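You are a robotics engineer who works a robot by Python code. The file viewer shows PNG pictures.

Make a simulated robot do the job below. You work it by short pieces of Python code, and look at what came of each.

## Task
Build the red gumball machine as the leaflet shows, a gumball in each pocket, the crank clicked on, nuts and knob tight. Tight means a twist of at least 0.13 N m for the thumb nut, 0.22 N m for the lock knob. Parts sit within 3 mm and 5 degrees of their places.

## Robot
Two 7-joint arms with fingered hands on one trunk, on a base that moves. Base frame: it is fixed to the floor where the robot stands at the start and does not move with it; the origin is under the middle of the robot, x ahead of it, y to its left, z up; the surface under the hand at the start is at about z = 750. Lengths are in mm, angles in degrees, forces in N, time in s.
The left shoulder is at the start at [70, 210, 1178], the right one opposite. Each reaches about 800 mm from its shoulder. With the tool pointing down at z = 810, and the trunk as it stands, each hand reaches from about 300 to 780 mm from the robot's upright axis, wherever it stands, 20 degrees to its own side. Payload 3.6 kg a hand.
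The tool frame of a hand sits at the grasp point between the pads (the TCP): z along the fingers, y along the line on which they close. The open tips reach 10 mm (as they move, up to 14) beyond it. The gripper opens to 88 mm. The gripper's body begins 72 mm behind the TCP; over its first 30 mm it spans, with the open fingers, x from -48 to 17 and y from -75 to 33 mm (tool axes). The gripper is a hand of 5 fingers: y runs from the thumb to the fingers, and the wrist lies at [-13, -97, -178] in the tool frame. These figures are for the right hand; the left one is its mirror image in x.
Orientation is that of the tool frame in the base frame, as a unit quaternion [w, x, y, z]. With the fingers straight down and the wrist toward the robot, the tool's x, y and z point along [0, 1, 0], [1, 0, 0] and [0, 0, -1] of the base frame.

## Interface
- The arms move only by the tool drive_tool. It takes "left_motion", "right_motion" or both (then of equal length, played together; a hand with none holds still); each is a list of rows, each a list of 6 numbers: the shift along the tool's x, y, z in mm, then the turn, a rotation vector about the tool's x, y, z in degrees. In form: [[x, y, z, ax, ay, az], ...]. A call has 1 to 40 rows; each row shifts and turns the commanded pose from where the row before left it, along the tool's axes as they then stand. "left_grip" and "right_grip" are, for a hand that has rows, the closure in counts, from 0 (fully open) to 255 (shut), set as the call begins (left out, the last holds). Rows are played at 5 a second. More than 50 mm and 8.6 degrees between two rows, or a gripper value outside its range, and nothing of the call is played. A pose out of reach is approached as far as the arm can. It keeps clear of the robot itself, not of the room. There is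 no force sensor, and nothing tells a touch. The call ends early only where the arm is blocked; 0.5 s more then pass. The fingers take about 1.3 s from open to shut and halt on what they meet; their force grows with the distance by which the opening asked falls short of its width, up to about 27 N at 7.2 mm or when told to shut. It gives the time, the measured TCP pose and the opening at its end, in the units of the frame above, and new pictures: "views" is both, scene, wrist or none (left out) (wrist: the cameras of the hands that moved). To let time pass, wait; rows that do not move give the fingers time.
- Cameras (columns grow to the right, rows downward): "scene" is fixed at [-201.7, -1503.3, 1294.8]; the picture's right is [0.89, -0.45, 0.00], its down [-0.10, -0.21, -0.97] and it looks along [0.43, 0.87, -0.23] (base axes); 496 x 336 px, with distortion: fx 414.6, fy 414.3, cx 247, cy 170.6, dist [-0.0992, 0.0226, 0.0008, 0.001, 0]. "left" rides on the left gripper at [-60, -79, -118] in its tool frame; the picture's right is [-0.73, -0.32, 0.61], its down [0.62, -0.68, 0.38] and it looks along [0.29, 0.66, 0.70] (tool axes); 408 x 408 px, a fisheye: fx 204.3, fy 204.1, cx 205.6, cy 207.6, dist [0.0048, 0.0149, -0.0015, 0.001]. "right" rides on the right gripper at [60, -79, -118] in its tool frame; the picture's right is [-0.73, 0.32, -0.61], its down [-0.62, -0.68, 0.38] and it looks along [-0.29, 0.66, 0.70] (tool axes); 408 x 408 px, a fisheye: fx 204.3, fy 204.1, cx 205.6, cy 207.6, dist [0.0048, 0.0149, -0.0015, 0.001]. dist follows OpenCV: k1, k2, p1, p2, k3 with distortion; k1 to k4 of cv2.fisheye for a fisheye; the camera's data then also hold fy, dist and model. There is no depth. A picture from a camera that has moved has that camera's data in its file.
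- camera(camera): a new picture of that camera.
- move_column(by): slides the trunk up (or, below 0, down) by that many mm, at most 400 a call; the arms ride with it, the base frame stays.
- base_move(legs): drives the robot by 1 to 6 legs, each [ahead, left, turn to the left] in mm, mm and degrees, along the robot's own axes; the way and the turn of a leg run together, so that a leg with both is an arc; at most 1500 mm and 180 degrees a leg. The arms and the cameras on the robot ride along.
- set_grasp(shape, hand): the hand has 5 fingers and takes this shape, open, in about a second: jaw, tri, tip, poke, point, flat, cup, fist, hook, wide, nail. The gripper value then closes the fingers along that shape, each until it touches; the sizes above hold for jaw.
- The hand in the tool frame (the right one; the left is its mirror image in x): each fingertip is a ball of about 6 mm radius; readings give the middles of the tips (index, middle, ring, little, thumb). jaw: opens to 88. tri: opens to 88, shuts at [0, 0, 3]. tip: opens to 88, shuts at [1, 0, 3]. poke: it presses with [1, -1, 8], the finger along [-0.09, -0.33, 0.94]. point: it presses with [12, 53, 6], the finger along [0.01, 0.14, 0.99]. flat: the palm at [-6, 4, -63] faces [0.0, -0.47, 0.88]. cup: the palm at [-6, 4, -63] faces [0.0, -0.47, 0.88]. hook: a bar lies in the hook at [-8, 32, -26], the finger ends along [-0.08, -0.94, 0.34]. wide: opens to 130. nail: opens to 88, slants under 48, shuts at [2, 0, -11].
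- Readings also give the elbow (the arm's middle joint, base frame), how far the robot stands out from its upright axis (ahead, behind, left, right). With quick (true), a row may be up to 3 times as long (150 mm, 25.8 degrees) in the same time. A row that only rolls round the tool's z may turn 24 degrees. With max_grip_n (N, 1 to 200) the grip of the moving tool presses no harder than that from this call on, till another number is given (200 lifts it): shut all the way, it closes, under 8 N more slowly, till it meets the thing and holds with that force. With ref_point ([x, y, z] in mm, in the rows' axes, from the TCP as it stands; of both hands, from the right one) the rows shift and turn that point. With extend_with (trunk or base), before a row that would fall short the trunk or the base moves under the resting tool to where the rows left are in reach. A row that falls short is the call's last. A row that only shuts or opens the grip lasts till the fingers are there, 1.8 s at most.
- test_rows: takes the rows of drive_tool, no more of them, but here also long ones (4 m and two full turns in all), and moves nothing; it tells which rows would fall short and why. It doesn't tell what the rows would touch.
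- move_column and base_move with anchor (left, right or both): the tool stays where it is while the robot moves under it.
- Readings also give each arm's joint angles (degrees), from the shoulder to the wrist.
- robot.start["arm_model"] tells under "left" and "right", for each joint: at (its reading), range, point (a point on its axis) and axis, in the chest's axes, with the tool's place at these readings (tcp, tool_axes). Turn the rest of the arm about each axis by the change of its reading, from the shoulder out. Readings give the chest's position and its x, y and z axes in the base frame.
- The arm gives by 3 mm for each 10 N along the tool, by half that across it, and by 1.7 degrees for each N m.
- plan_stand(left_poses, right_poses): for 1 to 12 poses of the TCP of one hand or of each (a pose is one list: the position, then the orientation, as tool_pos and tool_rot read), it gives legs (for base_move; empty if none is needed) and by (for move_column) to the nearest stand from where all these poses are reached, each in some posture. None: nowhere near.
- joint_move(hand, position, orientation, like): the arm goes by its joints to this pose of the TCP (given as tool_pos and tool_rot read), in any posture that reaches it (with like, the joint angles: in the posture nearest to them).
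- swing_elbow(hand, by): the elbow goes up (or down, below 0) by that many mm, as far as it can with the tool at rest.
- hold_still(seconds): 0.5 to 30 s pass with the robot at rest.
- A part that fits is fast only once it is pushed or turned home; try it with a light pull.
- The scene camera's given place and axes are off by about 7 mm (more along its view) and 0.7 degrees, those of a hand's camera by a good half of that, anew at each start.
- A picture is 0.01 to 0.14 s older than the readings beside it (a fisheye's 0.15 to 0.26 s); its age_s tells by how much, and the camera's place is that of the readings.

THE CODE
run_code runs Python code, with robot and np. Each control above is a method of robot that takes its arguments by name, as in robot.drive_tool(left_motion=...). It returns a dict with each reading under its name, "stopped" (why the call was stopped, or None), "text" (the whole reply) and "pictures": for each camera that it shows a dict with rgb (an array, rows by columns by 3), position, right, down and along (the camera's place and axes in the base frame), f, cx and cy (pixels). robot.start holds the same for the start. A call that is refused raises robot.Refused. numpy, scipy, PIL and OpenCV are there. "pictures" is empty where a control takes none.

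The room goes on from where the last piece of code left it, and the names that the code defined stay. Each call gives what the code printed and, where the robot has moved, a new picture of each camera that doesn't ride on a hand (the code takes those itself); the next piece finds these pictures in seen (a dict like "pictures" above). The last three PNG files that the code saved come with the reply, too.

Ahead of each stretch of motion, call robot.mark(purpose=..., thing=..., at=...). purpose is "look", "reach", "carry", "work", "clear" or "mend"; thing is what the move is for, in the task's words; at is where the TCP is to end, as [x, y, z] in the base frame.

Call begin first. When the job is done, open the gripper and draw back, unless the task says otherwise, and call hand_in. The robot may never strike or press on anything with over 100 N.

Request:
begin()

```text
The code runs in /workdir/runs/start0.
t: 0.0
left_tool_pos: [368.1, 433.1, 1045.4]
left_tool_rot: [0.0, 0.707, 0.707, 0.0]
left_finger_gap: 87.7
left_shape: jaw
left_fingertips: [[-4.9, 49.3, 2.0], [8.9, 50.1, 2.9], [22.7, 49.6, 0.8], [35.5, 47.6, -15.4], [-0.4, -50.5, 1.6]]
left_joint angles: [32.9, 126.6, -45.0, 128.8, 98.4, -31.3, 19.6]
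left_elbow: [-4.4, 467.8, 1327.4]
right_tool_pos: [443.3, 20.6, 1053.9]
right_tool_rot: [0.0, 0.708, 0.706, 0.0]
right_finger_gap: 87.3
right_shape: jaw
right_fingertips: [[4.5, 48.5, 2.4], [-9.0, 50.1, 2.7], [-23.1, 49.8, -0.6], [-35.7, 48.0, -16.3], [0.2, -50.2, 0.8]]
right_joint angles: [117.9, 17.4, -105.4, 118.9, 73.2, -78.7, 104.5]
right_elbow: [341.5, -275.3, 1310.2]
trunk travel left (down, up): [-713.0, 227.0]
robot x, y, heading: [-1.2, -1.1, -0.1]
stands out: [508.0, 267.0, 540.0, 337.0]
chest position: [2.1, 2.7, 1177.5]
chest axes: [[1.0, 0.0, -0.0018], [0.0, 1.0, -0.0014], [0.0018, 0.0014, 1.0]]
at 0 s; pictures: scene
```

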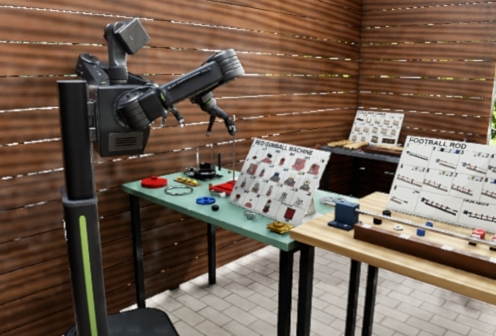

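```python
from PIL import Image
import cv2, json
print(robot.start.keys())
print(robot.start['arm_model'])
P={}
for c in ['scene','left','right']:
    r=robot.camera(camera=c)
    p=r['pictures'][c]; P[c]=p
    print(c,{k:v for k,v in p.items() if k!='rgb'})
    im=Image.fromarray(p['rgb']); im.resize((im.width*3,im.height*3),Image.LANCZOS).save(c+'.png')
```

```text
dict_keys(['stopped', 'text', 't', 'left_tool_pos', 'left_tool_rot', 'left_finger_gap', 'left_shape', 'left_fingertips', 'left_joint angles', 'left_elbow', 'right_tool_pos', 'right_tool_rot', 'right_finger_gap', 'right_shape', 'right_fingertips', 'right_joint angles', 'right_elbow', 'trunk travel left (down, up)', 'robot x, y, heading', 'stands out', 'chest position', 'chest axes', 'pictures', 'arm_model'])
{'left': {'at': [32.9, 126.64, -45.01, 128.83, 98.42, -31.35, 19.6], 'range': [[-66.0, 170.0], [-23.0, 147.0], [-147.0, 147.0], [2.0, 144.0], [-164.0, 164.0], [-81.0, 81.0], [-172.0, 172.0]], 'point': [[67.9, 140.7, 0.5], [67.9, 208.6, 0.6], [37.9, 282.4, 46.7], [-5.6, 466.8, 151.8], [88.0, 476.5, 125.7], [267.5, 442.1, 49.5], [300.7, 442.2, 5.7]], 'axis': [[0.0, -1.0, -0.0014], [0.8387, -0.0008, 0.5446], [0.3251, -0.8017, -0.5017], [-0.2842, 0.4232, -0.8603], [-0.9065, 0.1737, 0.3849], [-0.2673, -0.9416, -0.2046], [-0.6041, -0.0017, 0.7969]], 'slides': [False, False, False, False, False, False, False], 'tcp': [364.9, 429.9, -128.1], 'tool_axes': [[-0.0001, 1.0, 0.0021], [1.0, 0.0, 0.0029], [0.0029, 0.0021, -1.0]]}, 'right': {'at': [117.86, 17.42, -105.39, 118.9, 73.25, -78.7, 104.49], 'range': [[-66.0, 170.0], [-23.0, 147.0], [-147.0, 147.0], [2.0, 144.0], [-164.0, 164.0], [-81.0, 81.0], [-172.0, 172.0]], 'point': [[67.9, -144.0, 0.1], [67.9, -212.0, 0.0], [145.4, -239.6, 41.1], [337.4, -277.2, 134.2],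 [357.2, -183.4, 116.2], [342.4, 4.9, 56.4], [375.6, 4.9, 12.6]], 'axis': [[0.0, -1.0, -0.0014], [0.4689, 0.0013, -0.8832], [0.8427, -0.3001, 0.447], [-0.3819, 0.2519, 0.8892], [-0.0751, 0.9505, -0.3015], [0.7719, 0.2469, 0.5858], [0.6043, 0.0011, -0.7968]], 'slides': [False, False, False, False, False, False, False], 'tcp': [439.8, 17.8, -121.0], 'tool_axes': [[0.0021, 1.0, 0.0029], [1.0, -0.0021, 0.0031], [0.0031, 0.0029, -1.0]]}}
scene {'position': array([ -201.7, -1503.3,  1294.8]), 'right': array([ 0.8948, -0.4464,  0.    ]), 'down': array([-0.1028, -0.206 , -0.9731]), 'along': array([ 0.4344,  0.8708, -0.2302]), 'f': 414.6, 'cx': 247.0, 'cy': 170.6, 'fy': 414.3, 'dist': array([-0.0992,  0.0226,  0.0008,  0.001 ,  0.    ]), 'model': 'radial', 'age_s': 0.038}
left {'position': array([ 290. ,  372.6, 1163.9]), 'right': array([-0.3241, -0.7261, -0.6064]), 'down': array([-0.6801,  0.6244, -0.3842]), 'along': array([ 0.6576,  0.2879, -0.6962]), 'f': 204.3, 'cx': 205.6, 'cy': 207.6, 'fy': 204.1, 'dist': array([ 0.0048,  0.0149, -0.0015,  0.001 ]), 'model': 'fisheye', 'age_s': 0.223}
right {'position': array([ 363.4,   82. , 1171.8]), 'right': array([ 0.3228, -0.7268,  0.6063]), 'down': array([-0.6825, -0.6226, -0.3829]), 'along': array([ 0.6557, -0.2902, -0.697 ]), 'f': 204.3, 'cx': 205.6, 'cy': 207.6, 'fy': 204.1, 'dist': array([ 0.0048,  0.0149, -0.0015,  0.001 ]), 'model': 'fisheye', 'age_s': 0.216}
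at 0 s; pictures: scene.png, left.png, right.png
```

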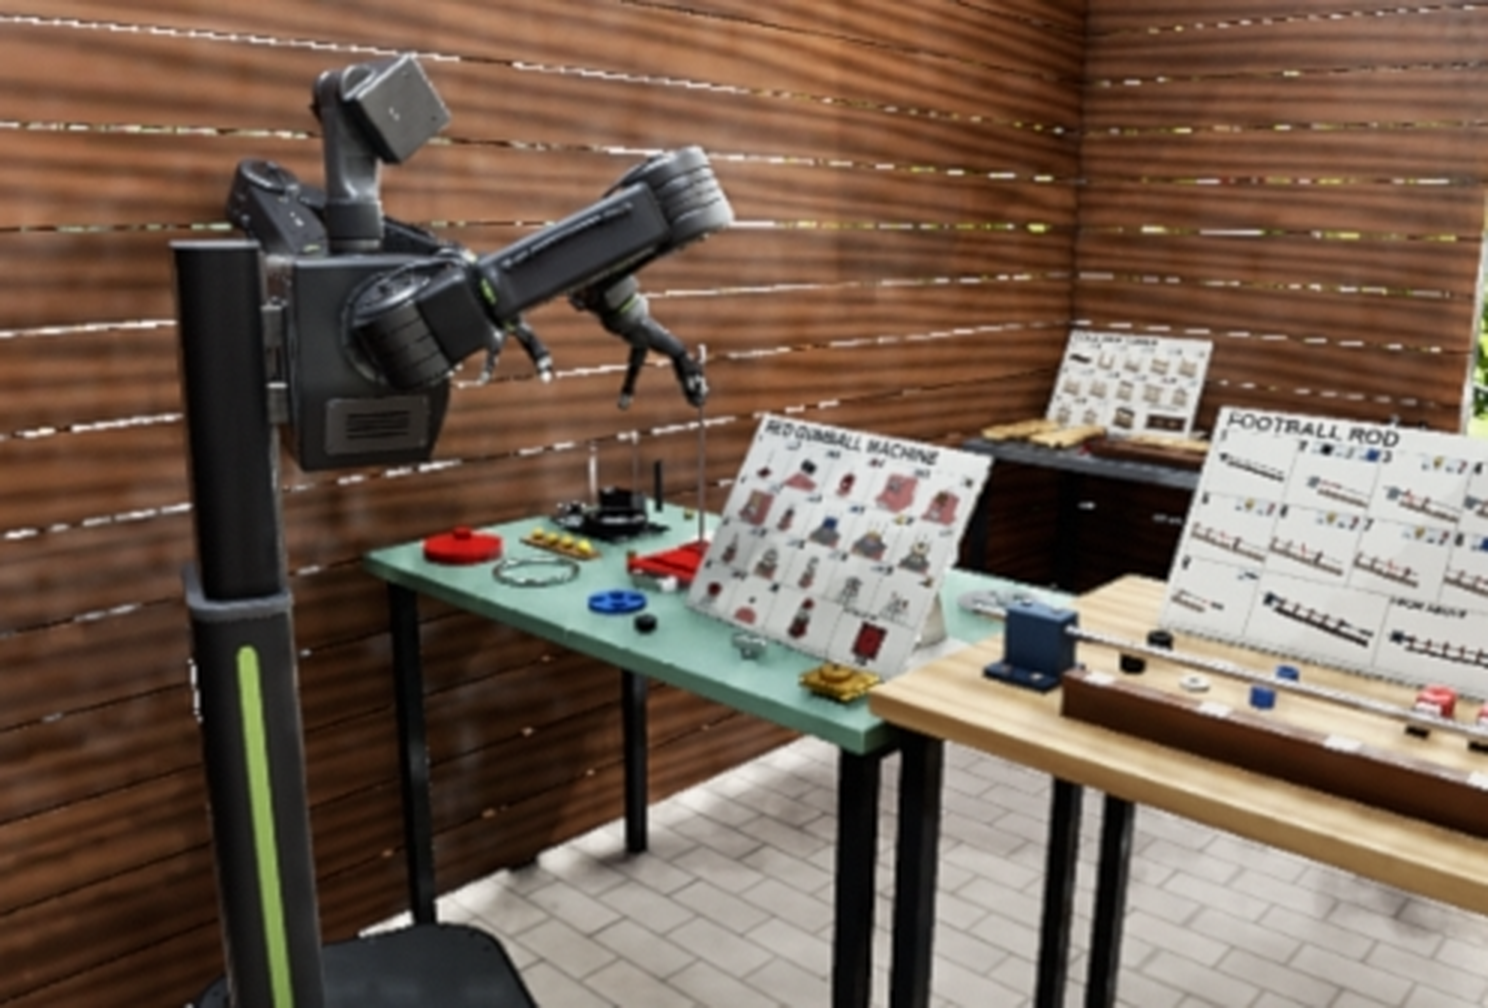

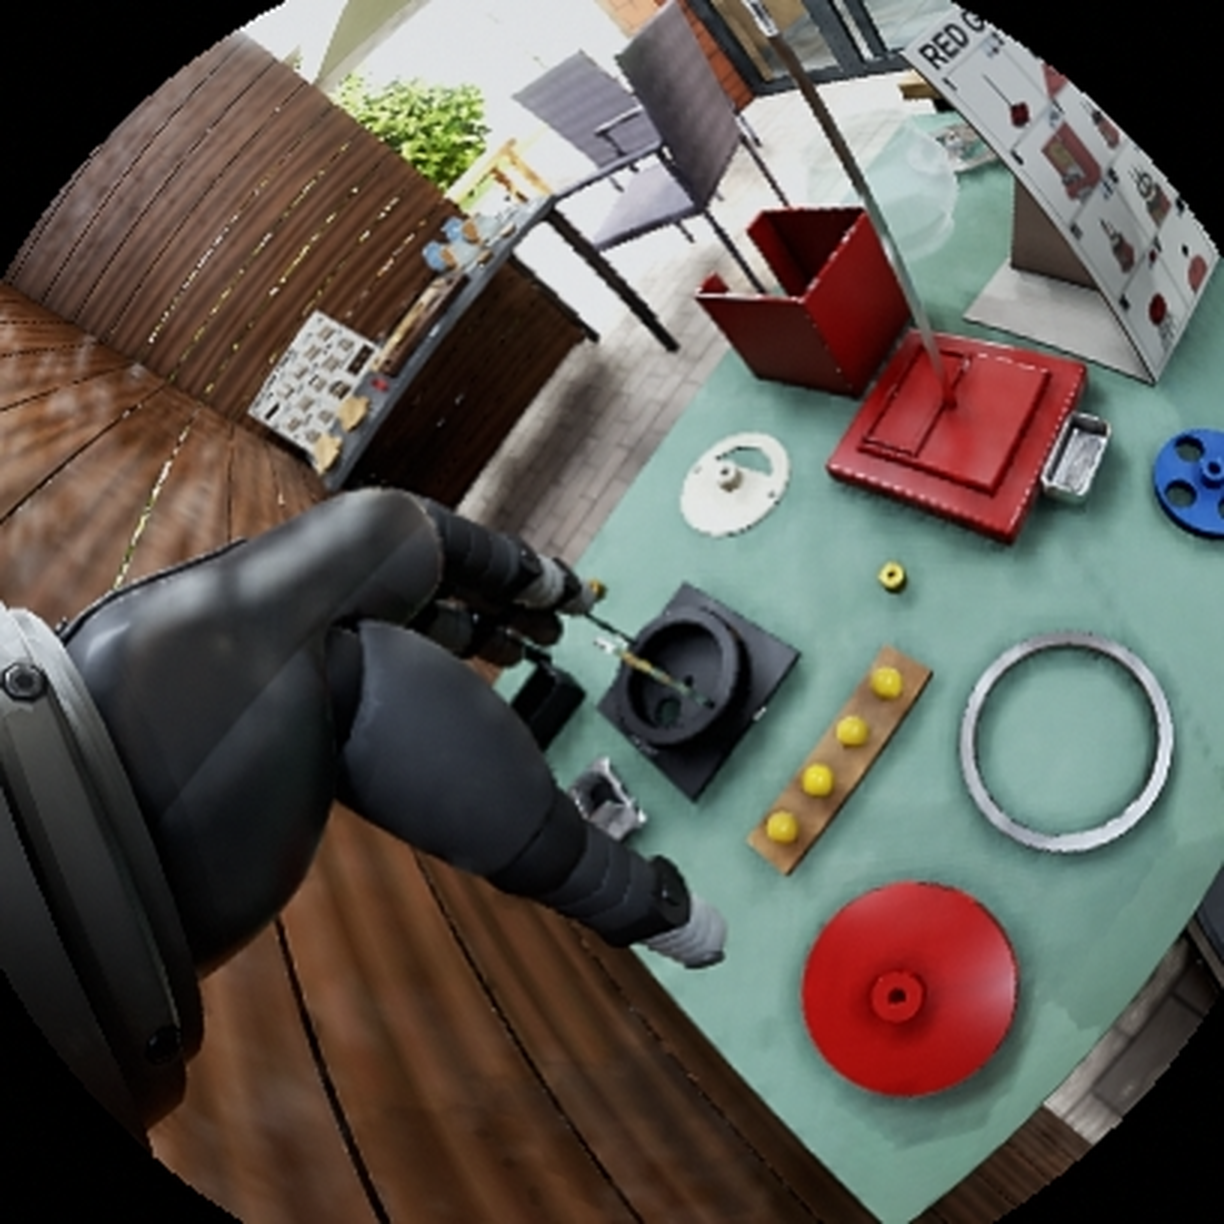

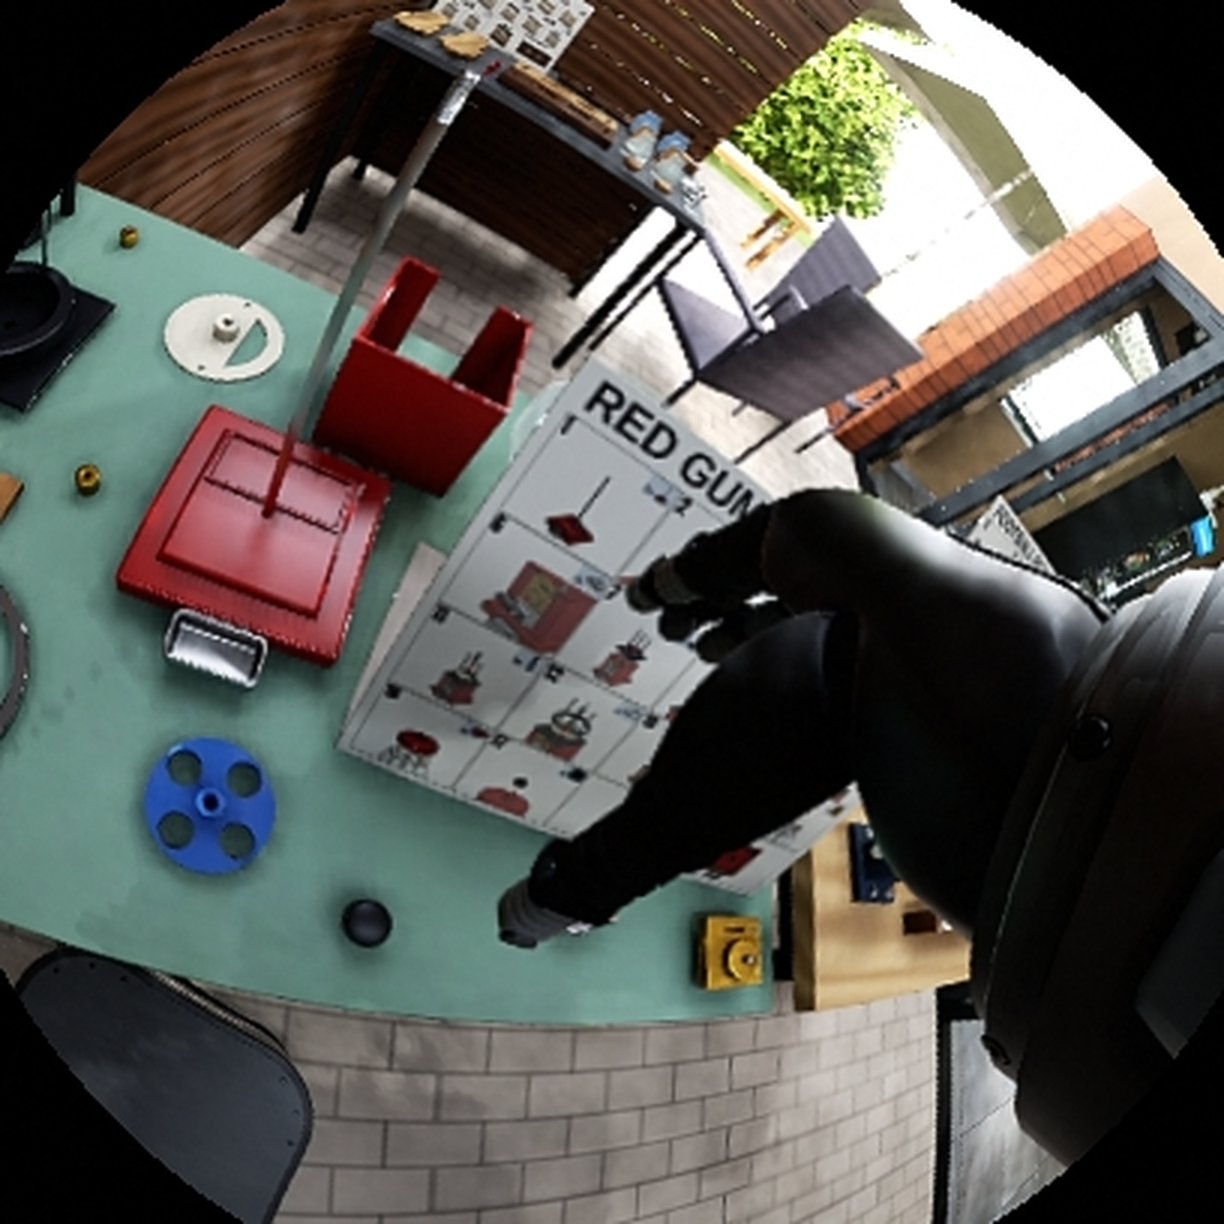

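```python
import numpy as np, cv2, pickle, time
from PIL import Image, ImageDraw
from scipy.spatial.transform import Rotation as Rot
from scipy.optimize import least_squares
np.set_printoptions(precision=2,suppress=True,linewidth=160)
def cR(p):
    R=np.stack([p['right'],p['down'],p['along']],1).astype(float)
    u,s,vt=np.linalg.svd(R); return u@vt
def proj(p,X):
    X=np.asarray(X,float); sh=X.shape[:-1]
    Y=(X.reshape(-1,3)-p['position'])@cR(p)
    d=p['dist']
    if p['model']=='fisheye':
        r=np.hypot(Y[:,0],Y[:,1])+1e-12; th=np.arctan2(r,Y[:,2])
        td=th*(1+d[0]*th**2+d[1]*th**4+d[2]*th**6+d[3]*th**8)
        x=td*Y[:,0]/r; y=td*Y[:,1]/r
    else:
        a=Y[:,0]/Y[:,2]; b=Y[:,1]/Y[:,2]; r2=a*a+b*b
        k=1+d[0]*r2+d[1]*r2**2+d[4]*r2**3
        x=a*k+2*d[2]*a*b+d[3]*(r2+2*a*a); y=b*k+d[2]*(r2+2*b*b)+2*d[3]*a*b
    return np.stack([p['f']*x+p['cx'],p['fy']*y+p['cy']],-1).reshape(sh+(2,))
def ray(p,uv):
    uv=np.asarray(uv,float); sh=uv.shape[:-1]; uv=uv.reshape(-1,2)
    x=(uv[:,0]-p['cx'])/p['f']; y=(uv[:,1]-p['cy'])/p['fy']; d=p['dist']
    if p['model']=='fisheye':
        td=np.hypot(x,y)+1e-12; th=td.copy()
        for i in range(20): th=td/(1+d[0]*th**2+d[1]*th**4+d[2]*th**6+d[3]*th**8)
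        v=np.stack([np.sin(th)*x/td,np.sin(th)*y/td,np.cos(th)],1)
    else:
        a,b=x.copy(),y.copy()
        for i in range(20):
            r2=a*a+b*b;k=1+d[0]*r2+d[1]*r2**2+d[4]*r2**3
            a=(x-2*d[2]*a*b-d[3]*(r2+2*a*a))/k; b=(y-d[2]*(r2+2*b*b)-2*d[3]*a*b)/k
        v=np.stack([a,b,np.ones_like(a)],1); v/=np.linalg.norm(v,axis=1)[:,None]
    return (v@cR(p).T).reshape(sh+(3,))
def onz(p,uv,z):
    v=ray(p,uv); t=(z-p['position'][2])/v[...,2]
    return p['position']+v*t[...,None]
def tri(obs):
    A=np.zeros((3,3));b=np.zeros(3)
    for p,uv in obs:
        v=ray(p,uv);M=np.eye(3)-np.outer(v,v);A+=M;b+=M@p['position']
    X=np.linalg.solve(A,b)
    return X,[float(np.round(np.linalg.norm(proj(p,X)-uv),2)) for p,uv in obs]
def snap(c,n=6):
    ims=[]
    for i in range(n):
        p=robot.camera(camera=c)['pictures'][c]; ims.append(p['rgb'].astype(np.float32))
    p=dict(p); p['rgb']=np.clip(np.mean(ims,0)+.5,0,255).astype(np.uint8); p['cam']=c
    return p
def samp(p,X,interp=cv2.INTER_CUBIC):
    uv=proj(p,X).astype(np.float32)
    return cv2.remap(p['rgb'],uv[...,0],uv[...,1],interp)
def planeview(p,O,ex,ey,w,h,s):
    u,v=np.meshgrid(np.arange(int(w*s))/s,np.arange(int(h*s))/s)
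    return samp(p,np.asarray(O,float)+u[...,None]*np.asarray(ex,float)+v[...,None]*np.asarray(ey,float))
def topview(p,x0,x1,y0,y1,z,s=2,grid=50,gam=1):
    im=planeview(p,[x1,y1,z],[0,-1,0],[-1,0,0],y1-y0,x1-x0,s)
    if gam!=1: im=(255*(im/255.)**gam).astype(np.uint8)
    im=Image.fromarray(im); d=ImageDraw.Draw(im)
    if grid:
        for x in range(int(np.ceil(x0/grid))*grid,int(x1)+1,grid):
            for y in range(int(np.ceil(y0/grid))*grid,int(y1)+1,grid):
                u,v=(y1-y)*s,(x1-x)*s; d.line([u-3,v,u+3,v],fill=(255,0,255)); d.line([u,v-3,u,v+3],fill=(255,0,255))
            d.text((2,(x1-x)*s),str(x),fill=(255,255,0))
        for y in range(int(np.ceil(y0/grid))*grid,int(y1)+1,grid): d.text(((y1-y)*s,2),str(y),fill=(255,255,0))
    return im
def crop(p,u0,v0,u1,v1,s=8,gam=1,ticks=10):
    a=p['rgb']
    if gam!=1: a=(255*(a/255.)**gam).astype(np.uint8)
    im=Image.fromarray(a).crop((u0,v0,u1,v1)).resize(((u1-u0)*s,(v1-v0)*s),Image.BICUBIC); d=ImageDraw.Draw(im)
    if ticks:
        for u in range(-(-u0//ticks)*ticks,u1,ticks): d.text(((u-u0+.5)*s,6),str(u),fill=(255,255,0)); d.line([(u-u0+.5)*s,0,(u-u0+.5)*s,6],fill=(255,255,0))
        for v in range(-(-v0//ticks)*ticks,v1,ticks): d.text((8,(v-v0+.5)*s),str(v),fill=(255,255,0)); d.line([0,(v-v0+.5)*s,6,(v-v0+.5)*s],fill=(255,255,0))
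    return im
a=robot.camera(camera='scene')['pictures']['scene']['rgb'].astype(float);b=robot.camera(camera='scene')['pictures']['scene']['rgb'].astype(float)
print(np.std(a-b))
S0=snap('scene',10);L0=snap('left',10);R0=snap('right',10)
topview(L0,250,950,-400,650,750,1.3).save('a.png');topview(R0,250,950,-650,500,750,1.3).save('b.png')
crop(S0,220,130,340,235,12).save('c.png')
```

```text
1.0798240341689533
at 0 s; pictures: a.png, b.png, c.png
```

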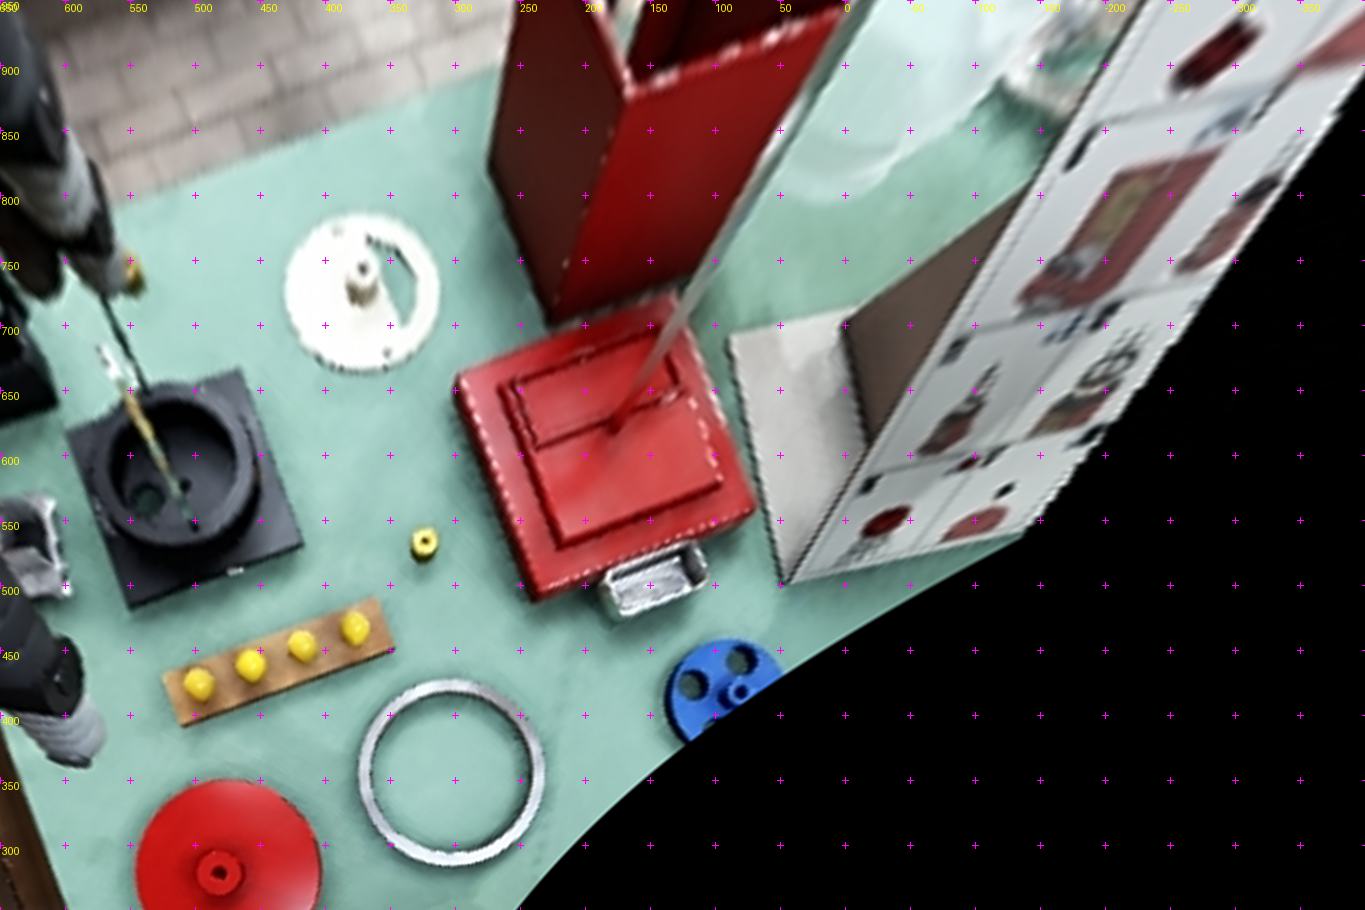

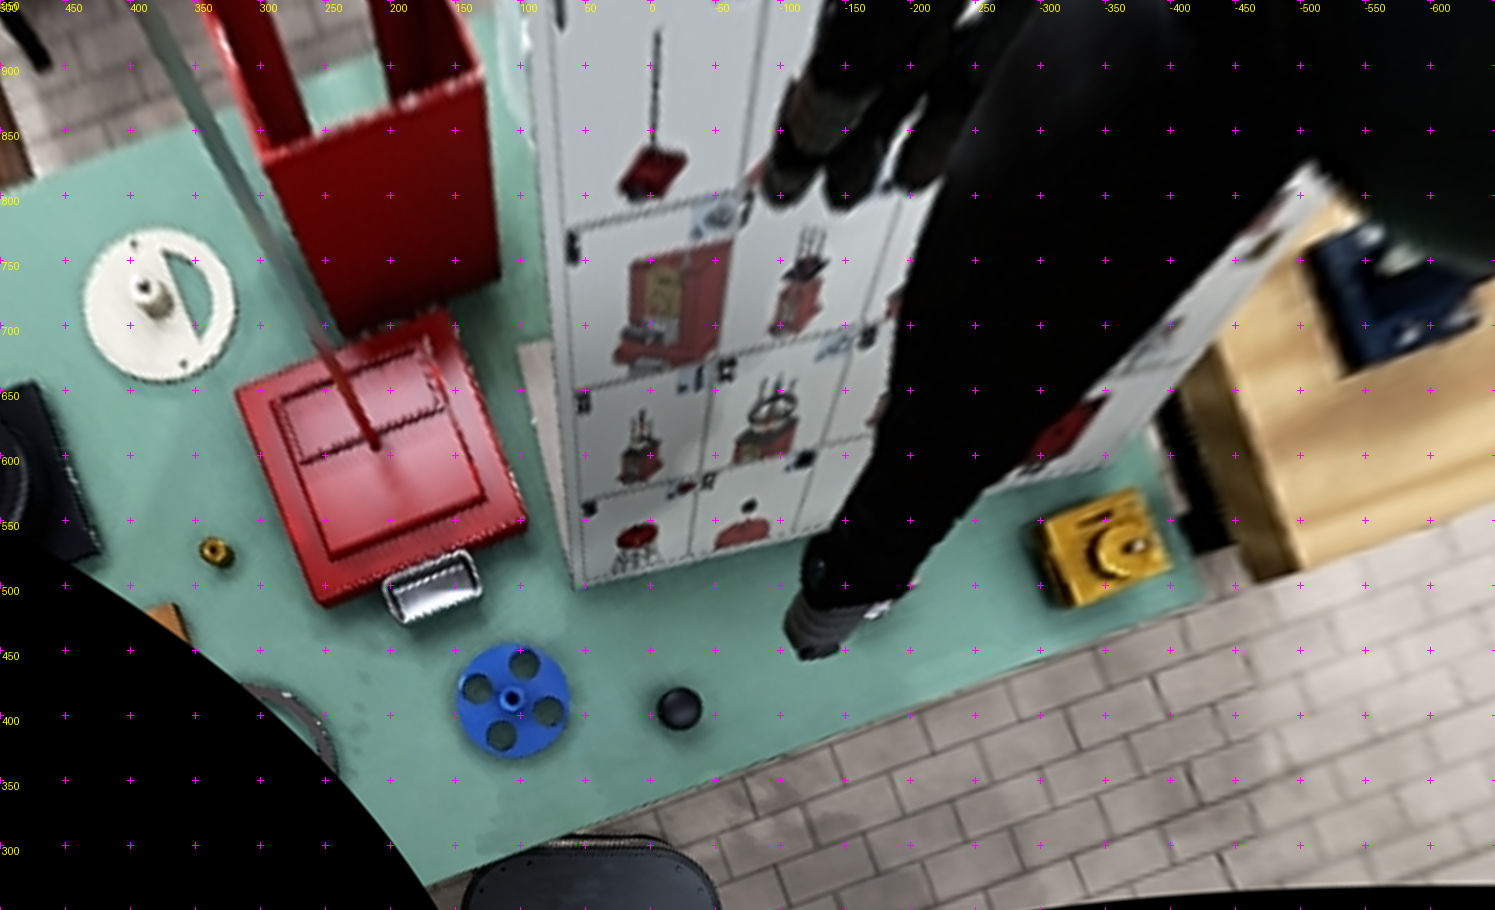

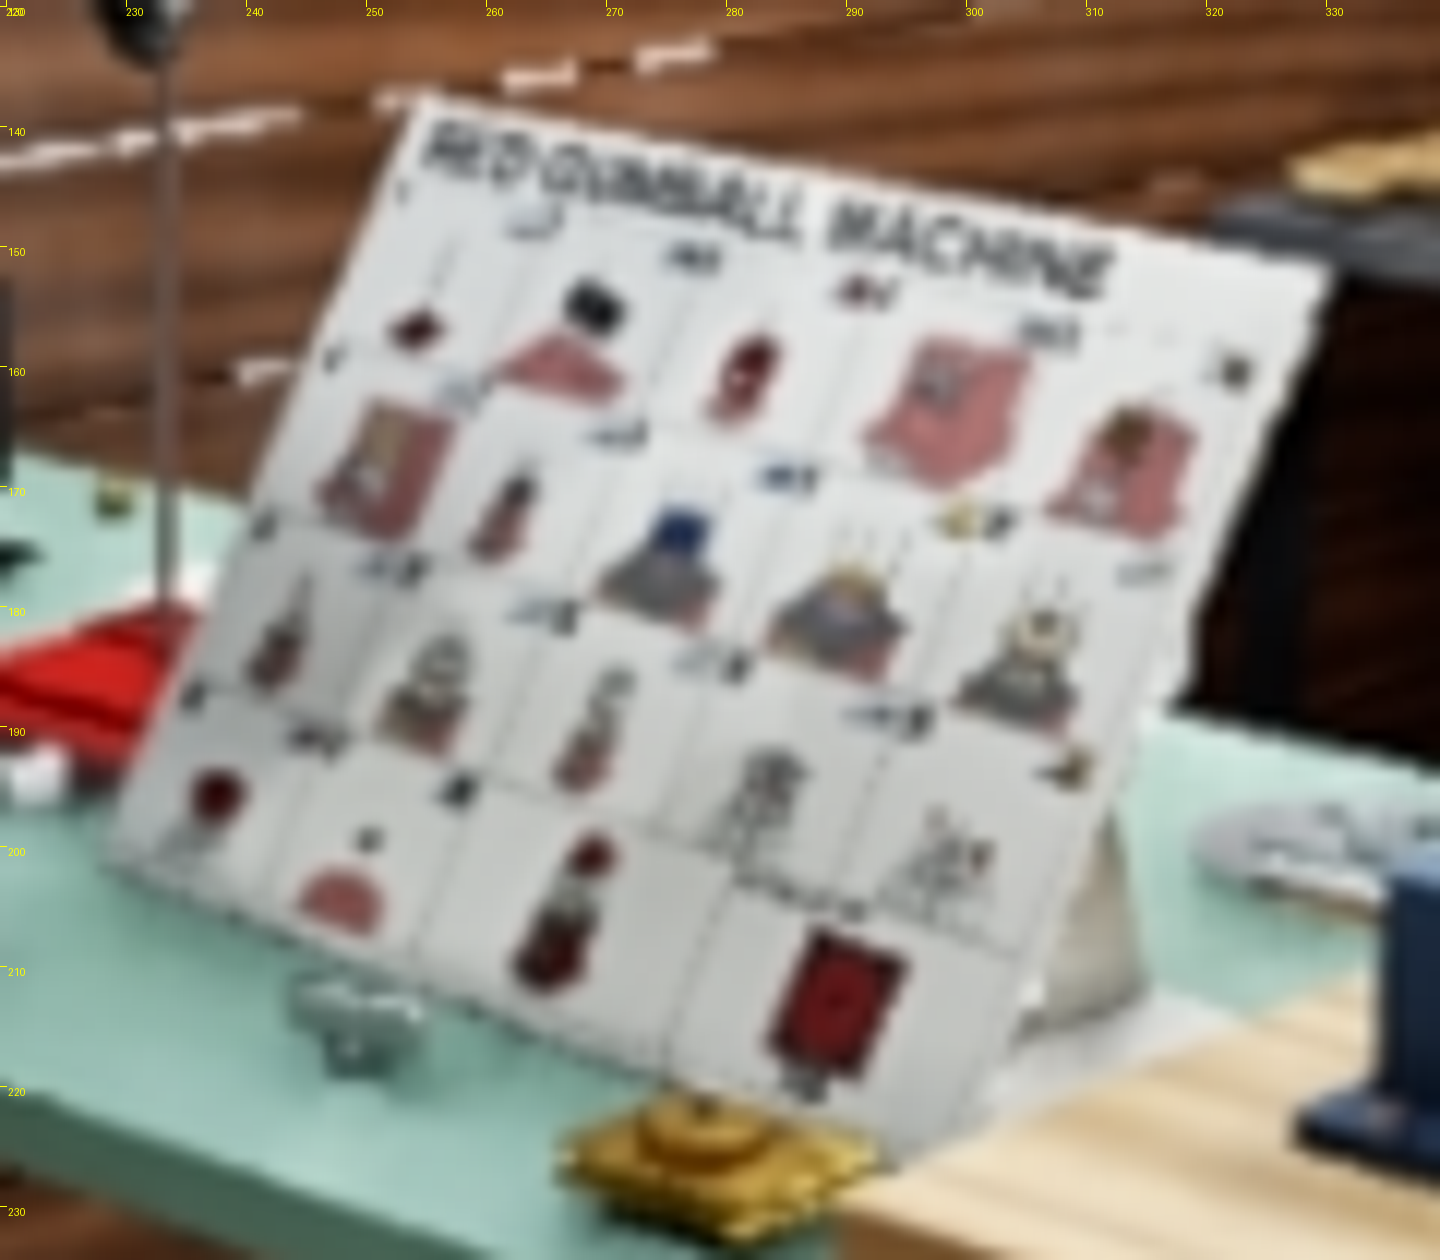

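```python
f3=lambda u,v:np.array([(u+.5)/3-.5,(v+.5)/3-.5])
TL,e=tri([(S0,(254.5,137.3)),(R0,f3(592,359)),(L0,f3(904,48))]);print(TL,e)
BL,e=tri([(S0,(227.5,201)),(R0,f3(336,746)),(L0,f3(1153,382))]);print(BL,e)
BR=onz(R0,f3(748,893),BL[2]);print(BR, proj(S0,BR), np.linalg.norm(BR-BL),np.linalg.norm(TL-BL))
print('rod top',tri([(S0,f3(702,346)),(R0,f3(473,68)),(L0,f3(752,0))]))
print('rod foot',tri([(R0,f3(268,513)),(L0,f3(950,405))]))
print('nut',tri([(R0,f3(88,474)),(L0,f3(893,574))]))
print('blue hub',tri([(R0,f3(211,801)),(L0,f3(1214,466)),(S0,f3(617,592))]))
ex=(BR-BL)/np.linalg.norm(BR-BL); ey=(BL-TL); ey-=ex*(ey@ex); ey/=np.linalg.norm(ey)
print(ex,ey,np.cross(ex,ey))
Image.fromarray(planeview(R0,TL-10*ex-10*ey,ex,ey,470,350,3)).save('a.png')
Image.fromarray(planeview(S0,TL-10*ex-10*ey,ex,ey,470,350,3)).save('b.png')
crop(S0,115,125,260,225,10).save('c.png')
```

```text
[ 630.74   90.43 1021.76] [0.56, 1.84, 2.71]
[491.17  58.64 761.06] [1.89, 1.41, 2.41]
[ 587.93 -337.02  761.06] [298.91 225.82] 407.32379348404044 297.41451133757135
rod top (array([ 582.33,  199.51, 1109.96]), [0.37, 1.79, 1.53])
rod foot (array([586.34, 198.71, 791.21]), [0.85, 0.77])
nut (array([520.61, 324.49, 770.6 ]), [0.14, 0.13])
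blue hub (array([406.54, 103.09, 777.51]), [2.31, 2.43, 1.75])
[ 0.24 -0.97  0.  ] [-0.47 -0.11 -0.88] [ 0.85  0.21 -0.48]
at 0 s; pictures: a.png, b.png, c.png
```

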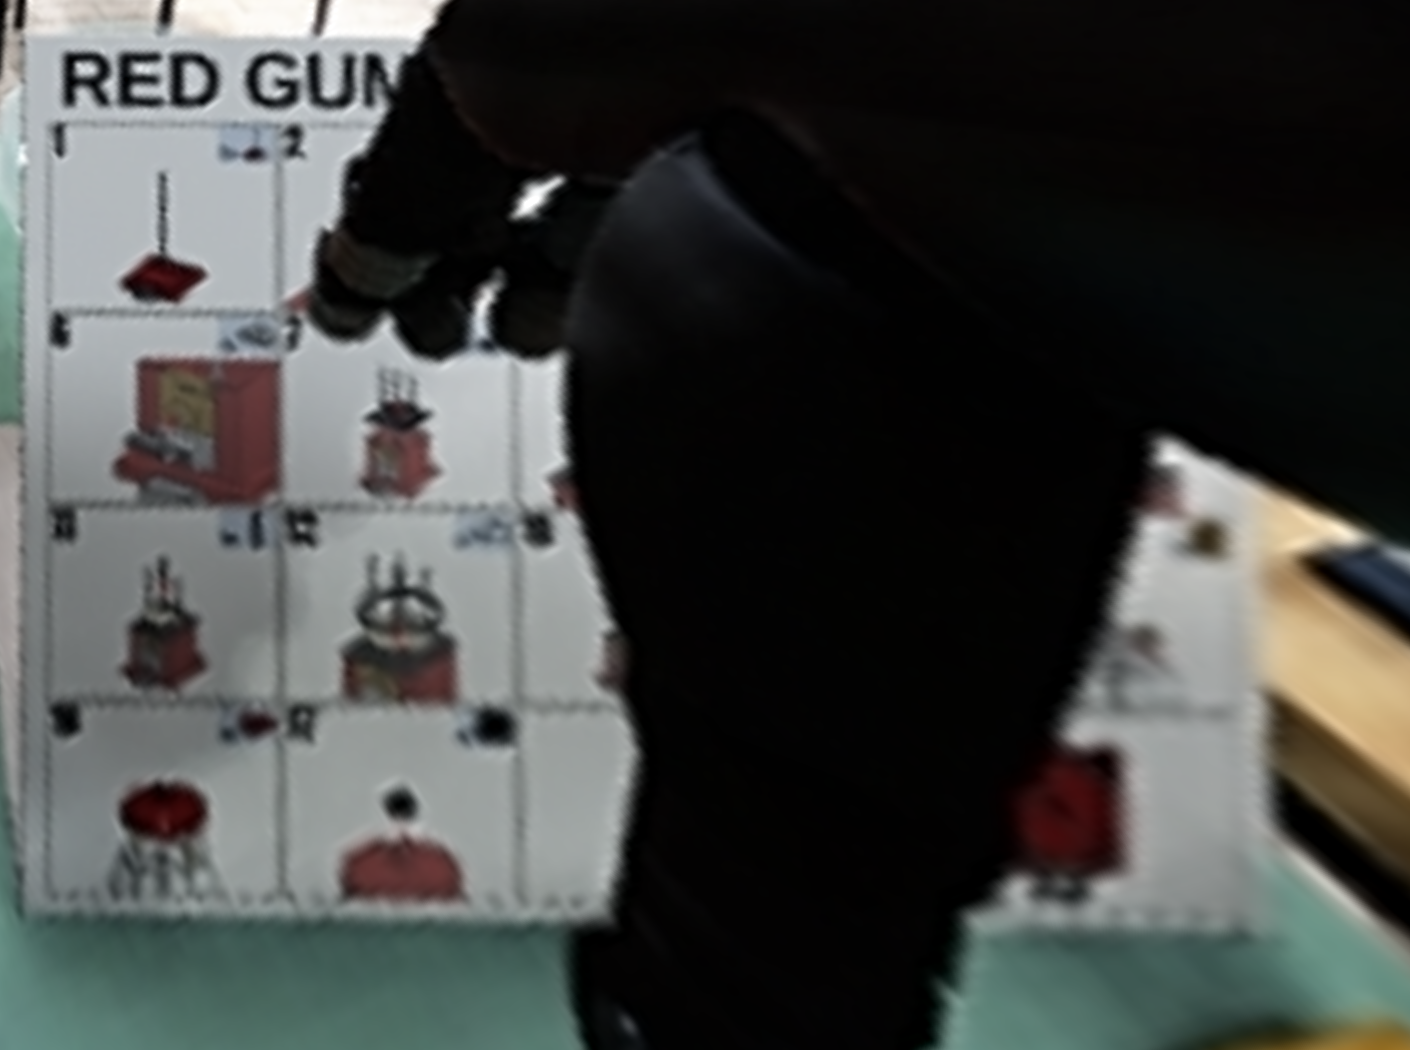

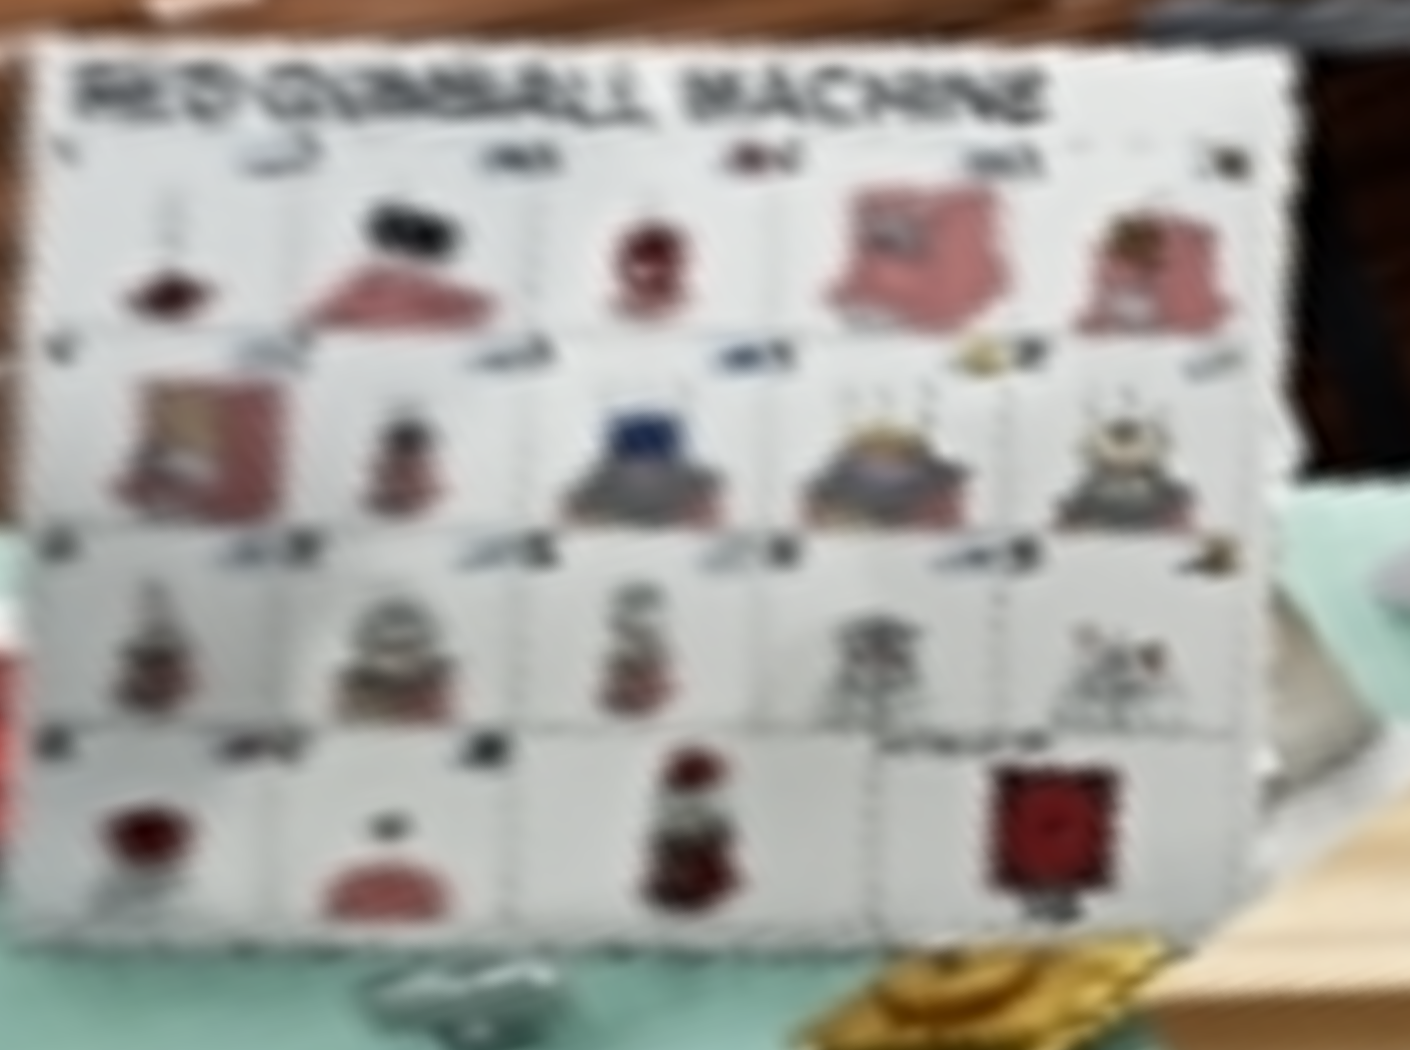

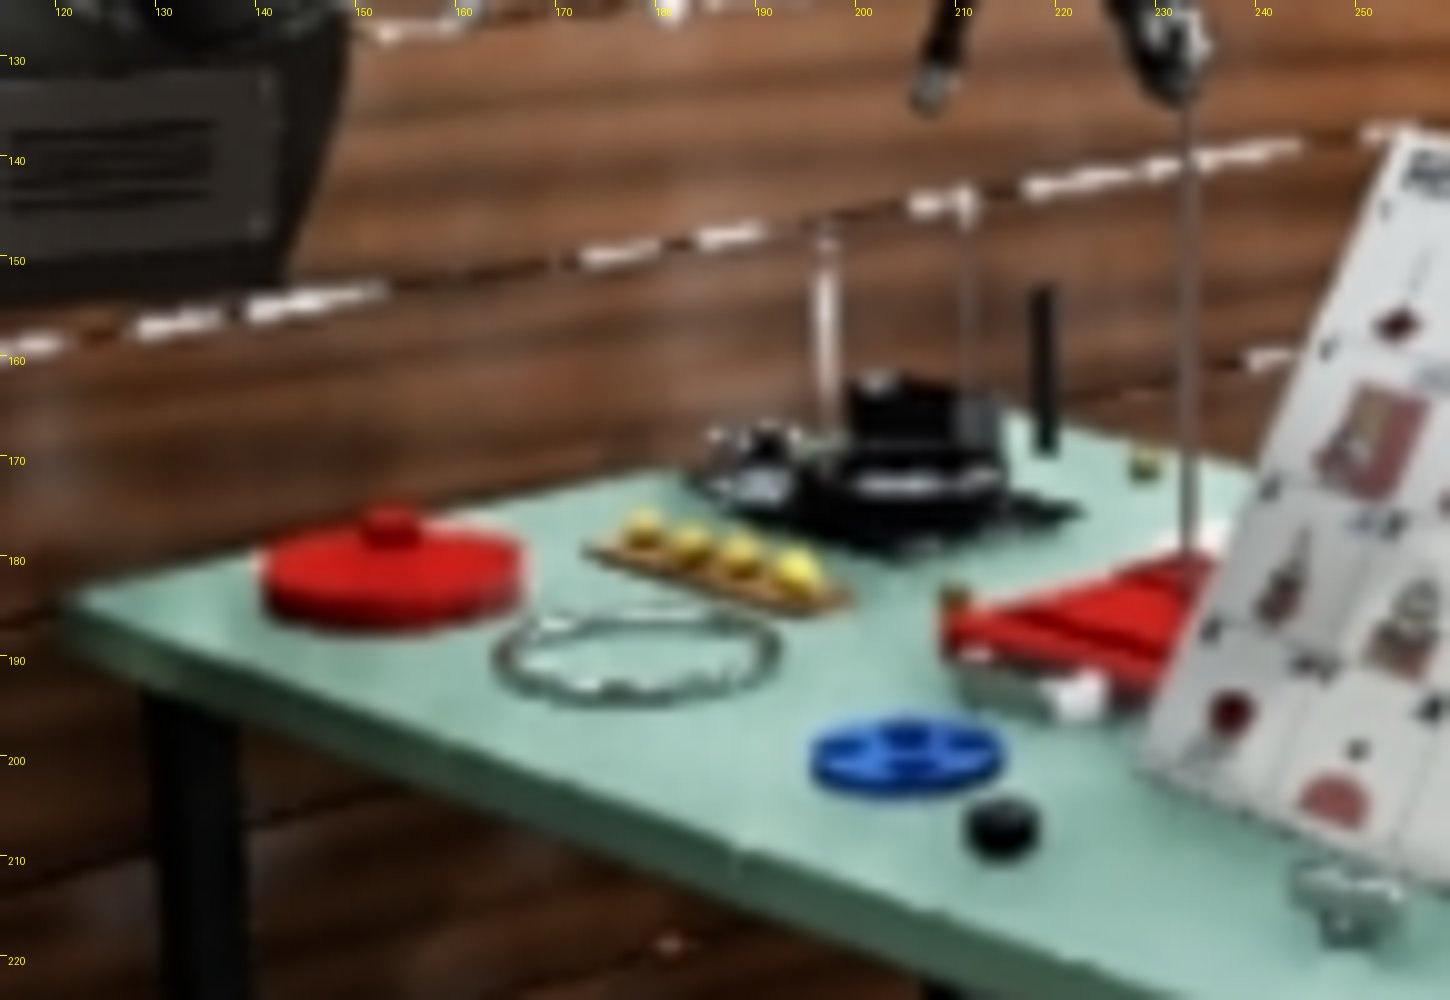

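```python
print('wall foot',onz(S0,np.array([f3(362,932),f3(540,855),f3(700,790),f3(825,735)]),0))
print('table corners',onz(S0,np.array([f3(362,556),f3(862,728)]),755),onz(L0,f3(895,1222),755),onz(R0,f3(772,1012),755),onz(R0,f3(76,186),755))
print('legs',onz(S0,np.array([f3(636,850),f3(425,925)]),0))
print('floor R0',onz(R0,np.array([f3(245,245),f3(330,182)]),0), onz(L0,np.array([f3(462,505)]),0))
AM=robot.start['arm_model']
def q2R(q): return Rot.from_quat([q[1],q[2],q[3],q[0]]).as_matrix()
def R2q(R):
    q=Rot.from_matrix(R).as_quat(); return [float(q[3]),float(q[0]),float(q[1]),float(q[2])]
def rv(v): return Rot.from_rotvec(np.radians(np.asarray(v,float))).as_matrix()
Rz=lambda a:rv([0,0,a]); Rx=lambda a:rv([a,0,0]); Ry=lambda a:rv([0,a,0])
def unit(v): v=np.asarray(v,float); return v/np.linalg.norm(v)
def ortho(R): u,s,vt=np.linalg.svd(R); return u@vt
def _rod(a,t):
    K=np.array([[0,-a[2],a[1]],[a[2],0,-a[0]],[-a[1],a[0],0]]); return np.eye(3)+np.sin(t)*K+(1-np.cos(t))*K@K
AMn={h:dict(at=np.array(AM[h]['at']),pt=np.array(AM[h]['point']),ax=np.array([unit(a) for a in AM[h]['axis']]),tcp=np.array(AM[h]['tcp']),R=ortho(np.array(AM[h]['tool_axes']).T),rng=np.array(AM[h]['range'])) for h in AM}
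def fk(h,q,chest):
    m=AMn[h]; R=chest[1].copy(); t=chest[0].copy(); pts=[];axs=[]
    for i in range(7):
        pts.append(R@m['pt'][i]+t); axs.append(R@m['ax'][i])
        Ri=_rod(m['ax'][i],np.radians(q[i]-m['at'][i]))
        t=R@(m['pt'][i]-Ri@m['pt'][i])+t; R=R@Ri
    return R@m['tcp']+t,R@m['R'],np.array(pts),np.array(axs)
def chest_of(r): return (np.array(r['chest position'],float),ortho(np.array(r['chest axes']).T))
ST=robot.start
for h in ['left','right']:
    p,R,pts,axs=fk(h,ST[h+'_joint angles'],chest_of(ST)); print(h,p,ST[h+'_tool_pos']); print((pts-p)@R); print(axs@R)
r=robot.camera(camera='left'); print(r.keys()); print(r['text'])
print(robot.test_rows(right_motion=[[0,0,10,0,0,0]]))
```

```text
wall foot [[  72.69  648.73    0.  ]
 [ 467.86  789.67    0.  ]
 [ 898.78  922.56    0.  ]
 [1320.67 1068.87    0.  ]]
table corners [[ 114.05  541.89  755.  ]
 [ 478.56 -432.76  755.  ]] [135.47 546.62 755.  ] [ 488.02 -422.57  755.  ] [727.68 665.12 755.  ]
legs [[657.78 722.09   0.  ]
 [186.71 623.17   0.  ]]
floor R0 [[1647.98 1172.92    0.  ]
 [2196.49 1336.59    0.  ]] [[2517.32 1268.02    0.  ]]
left [ 367.12  432.41 1048.23] [368.1, 433.1, 1045.4]
[[-289.04 -296.74 -130.27]
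 [-221.14 -296.75 -130.24]
 [-147.22 -326.56 -176.29]
 [  37.43 -369.6  -281.13]
 [  47.1  -276.1  -254.66]
 [  12.58  -96.88 -177.86]
 [  12.58  -63.81 -133.96]]
[[-1.    0.   -0.  ]
 [ 0.    0.84 -0.54]
 [-0.8   0.32  0.5 ]
 [ 0.42 -0.29  0.86]
 [ 0.17 -0.91 -0.39]
 [-0.94 -0.27  0.2 ]
 [ 0.   -0.6  -0.8 ]]
right [ 441.85   20.42 1055.94] [443.3, 20.6, 1053.9]
[[-162.2  -371.23 -123.  ]
 [-230.2  -371.11 -123.08]
 [-257.52 -293.4  -163.96]
 [-294.46 -100.96 -256.42]
 [-200.67  -81.42 -238.06]
 [ -12.59  -96.82 -177.74]
 [ -12.65  -63.76 -133.84]]
[[-1.    0.   -0.  ]
 [-0.    0.47  0.89]
 [-0.3   0.85 -0.44]
 [ 0.25 -0.38 -0.89]
 [ 0.95 -0.08  0.3 ]
 [ 0.25  0.77 -0.58]
 [ 0.    0.6   0.8 ]]
dict_keys(['stopped', 'text', 'taken', 'pictures'])
taken
{'stopped': None, 'text': 'every row is in reach\nright fingertips at the last pose, as now bent (base frame): [[492.0, 25.0, 1043.0], [493.0, 11.0, 1042.0], [492.0, -3.0, 1045.0], [490.0, -16.0, 1061.0], [393.0, 20.0, 1044.0]]', 'every row is in reach': '', 'right fingertips at the last pose, as now bent (base frame)': [[492.0, 25.0, 1043.0], [493.0, 11.0, 1042.0], [492.0, -3.0, 1045.0], [490.0, -16.0, 1061.0], [393.0, 20.0, 1044.0]], 'pictures': {}}
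at 0 s; pictures: scene
```

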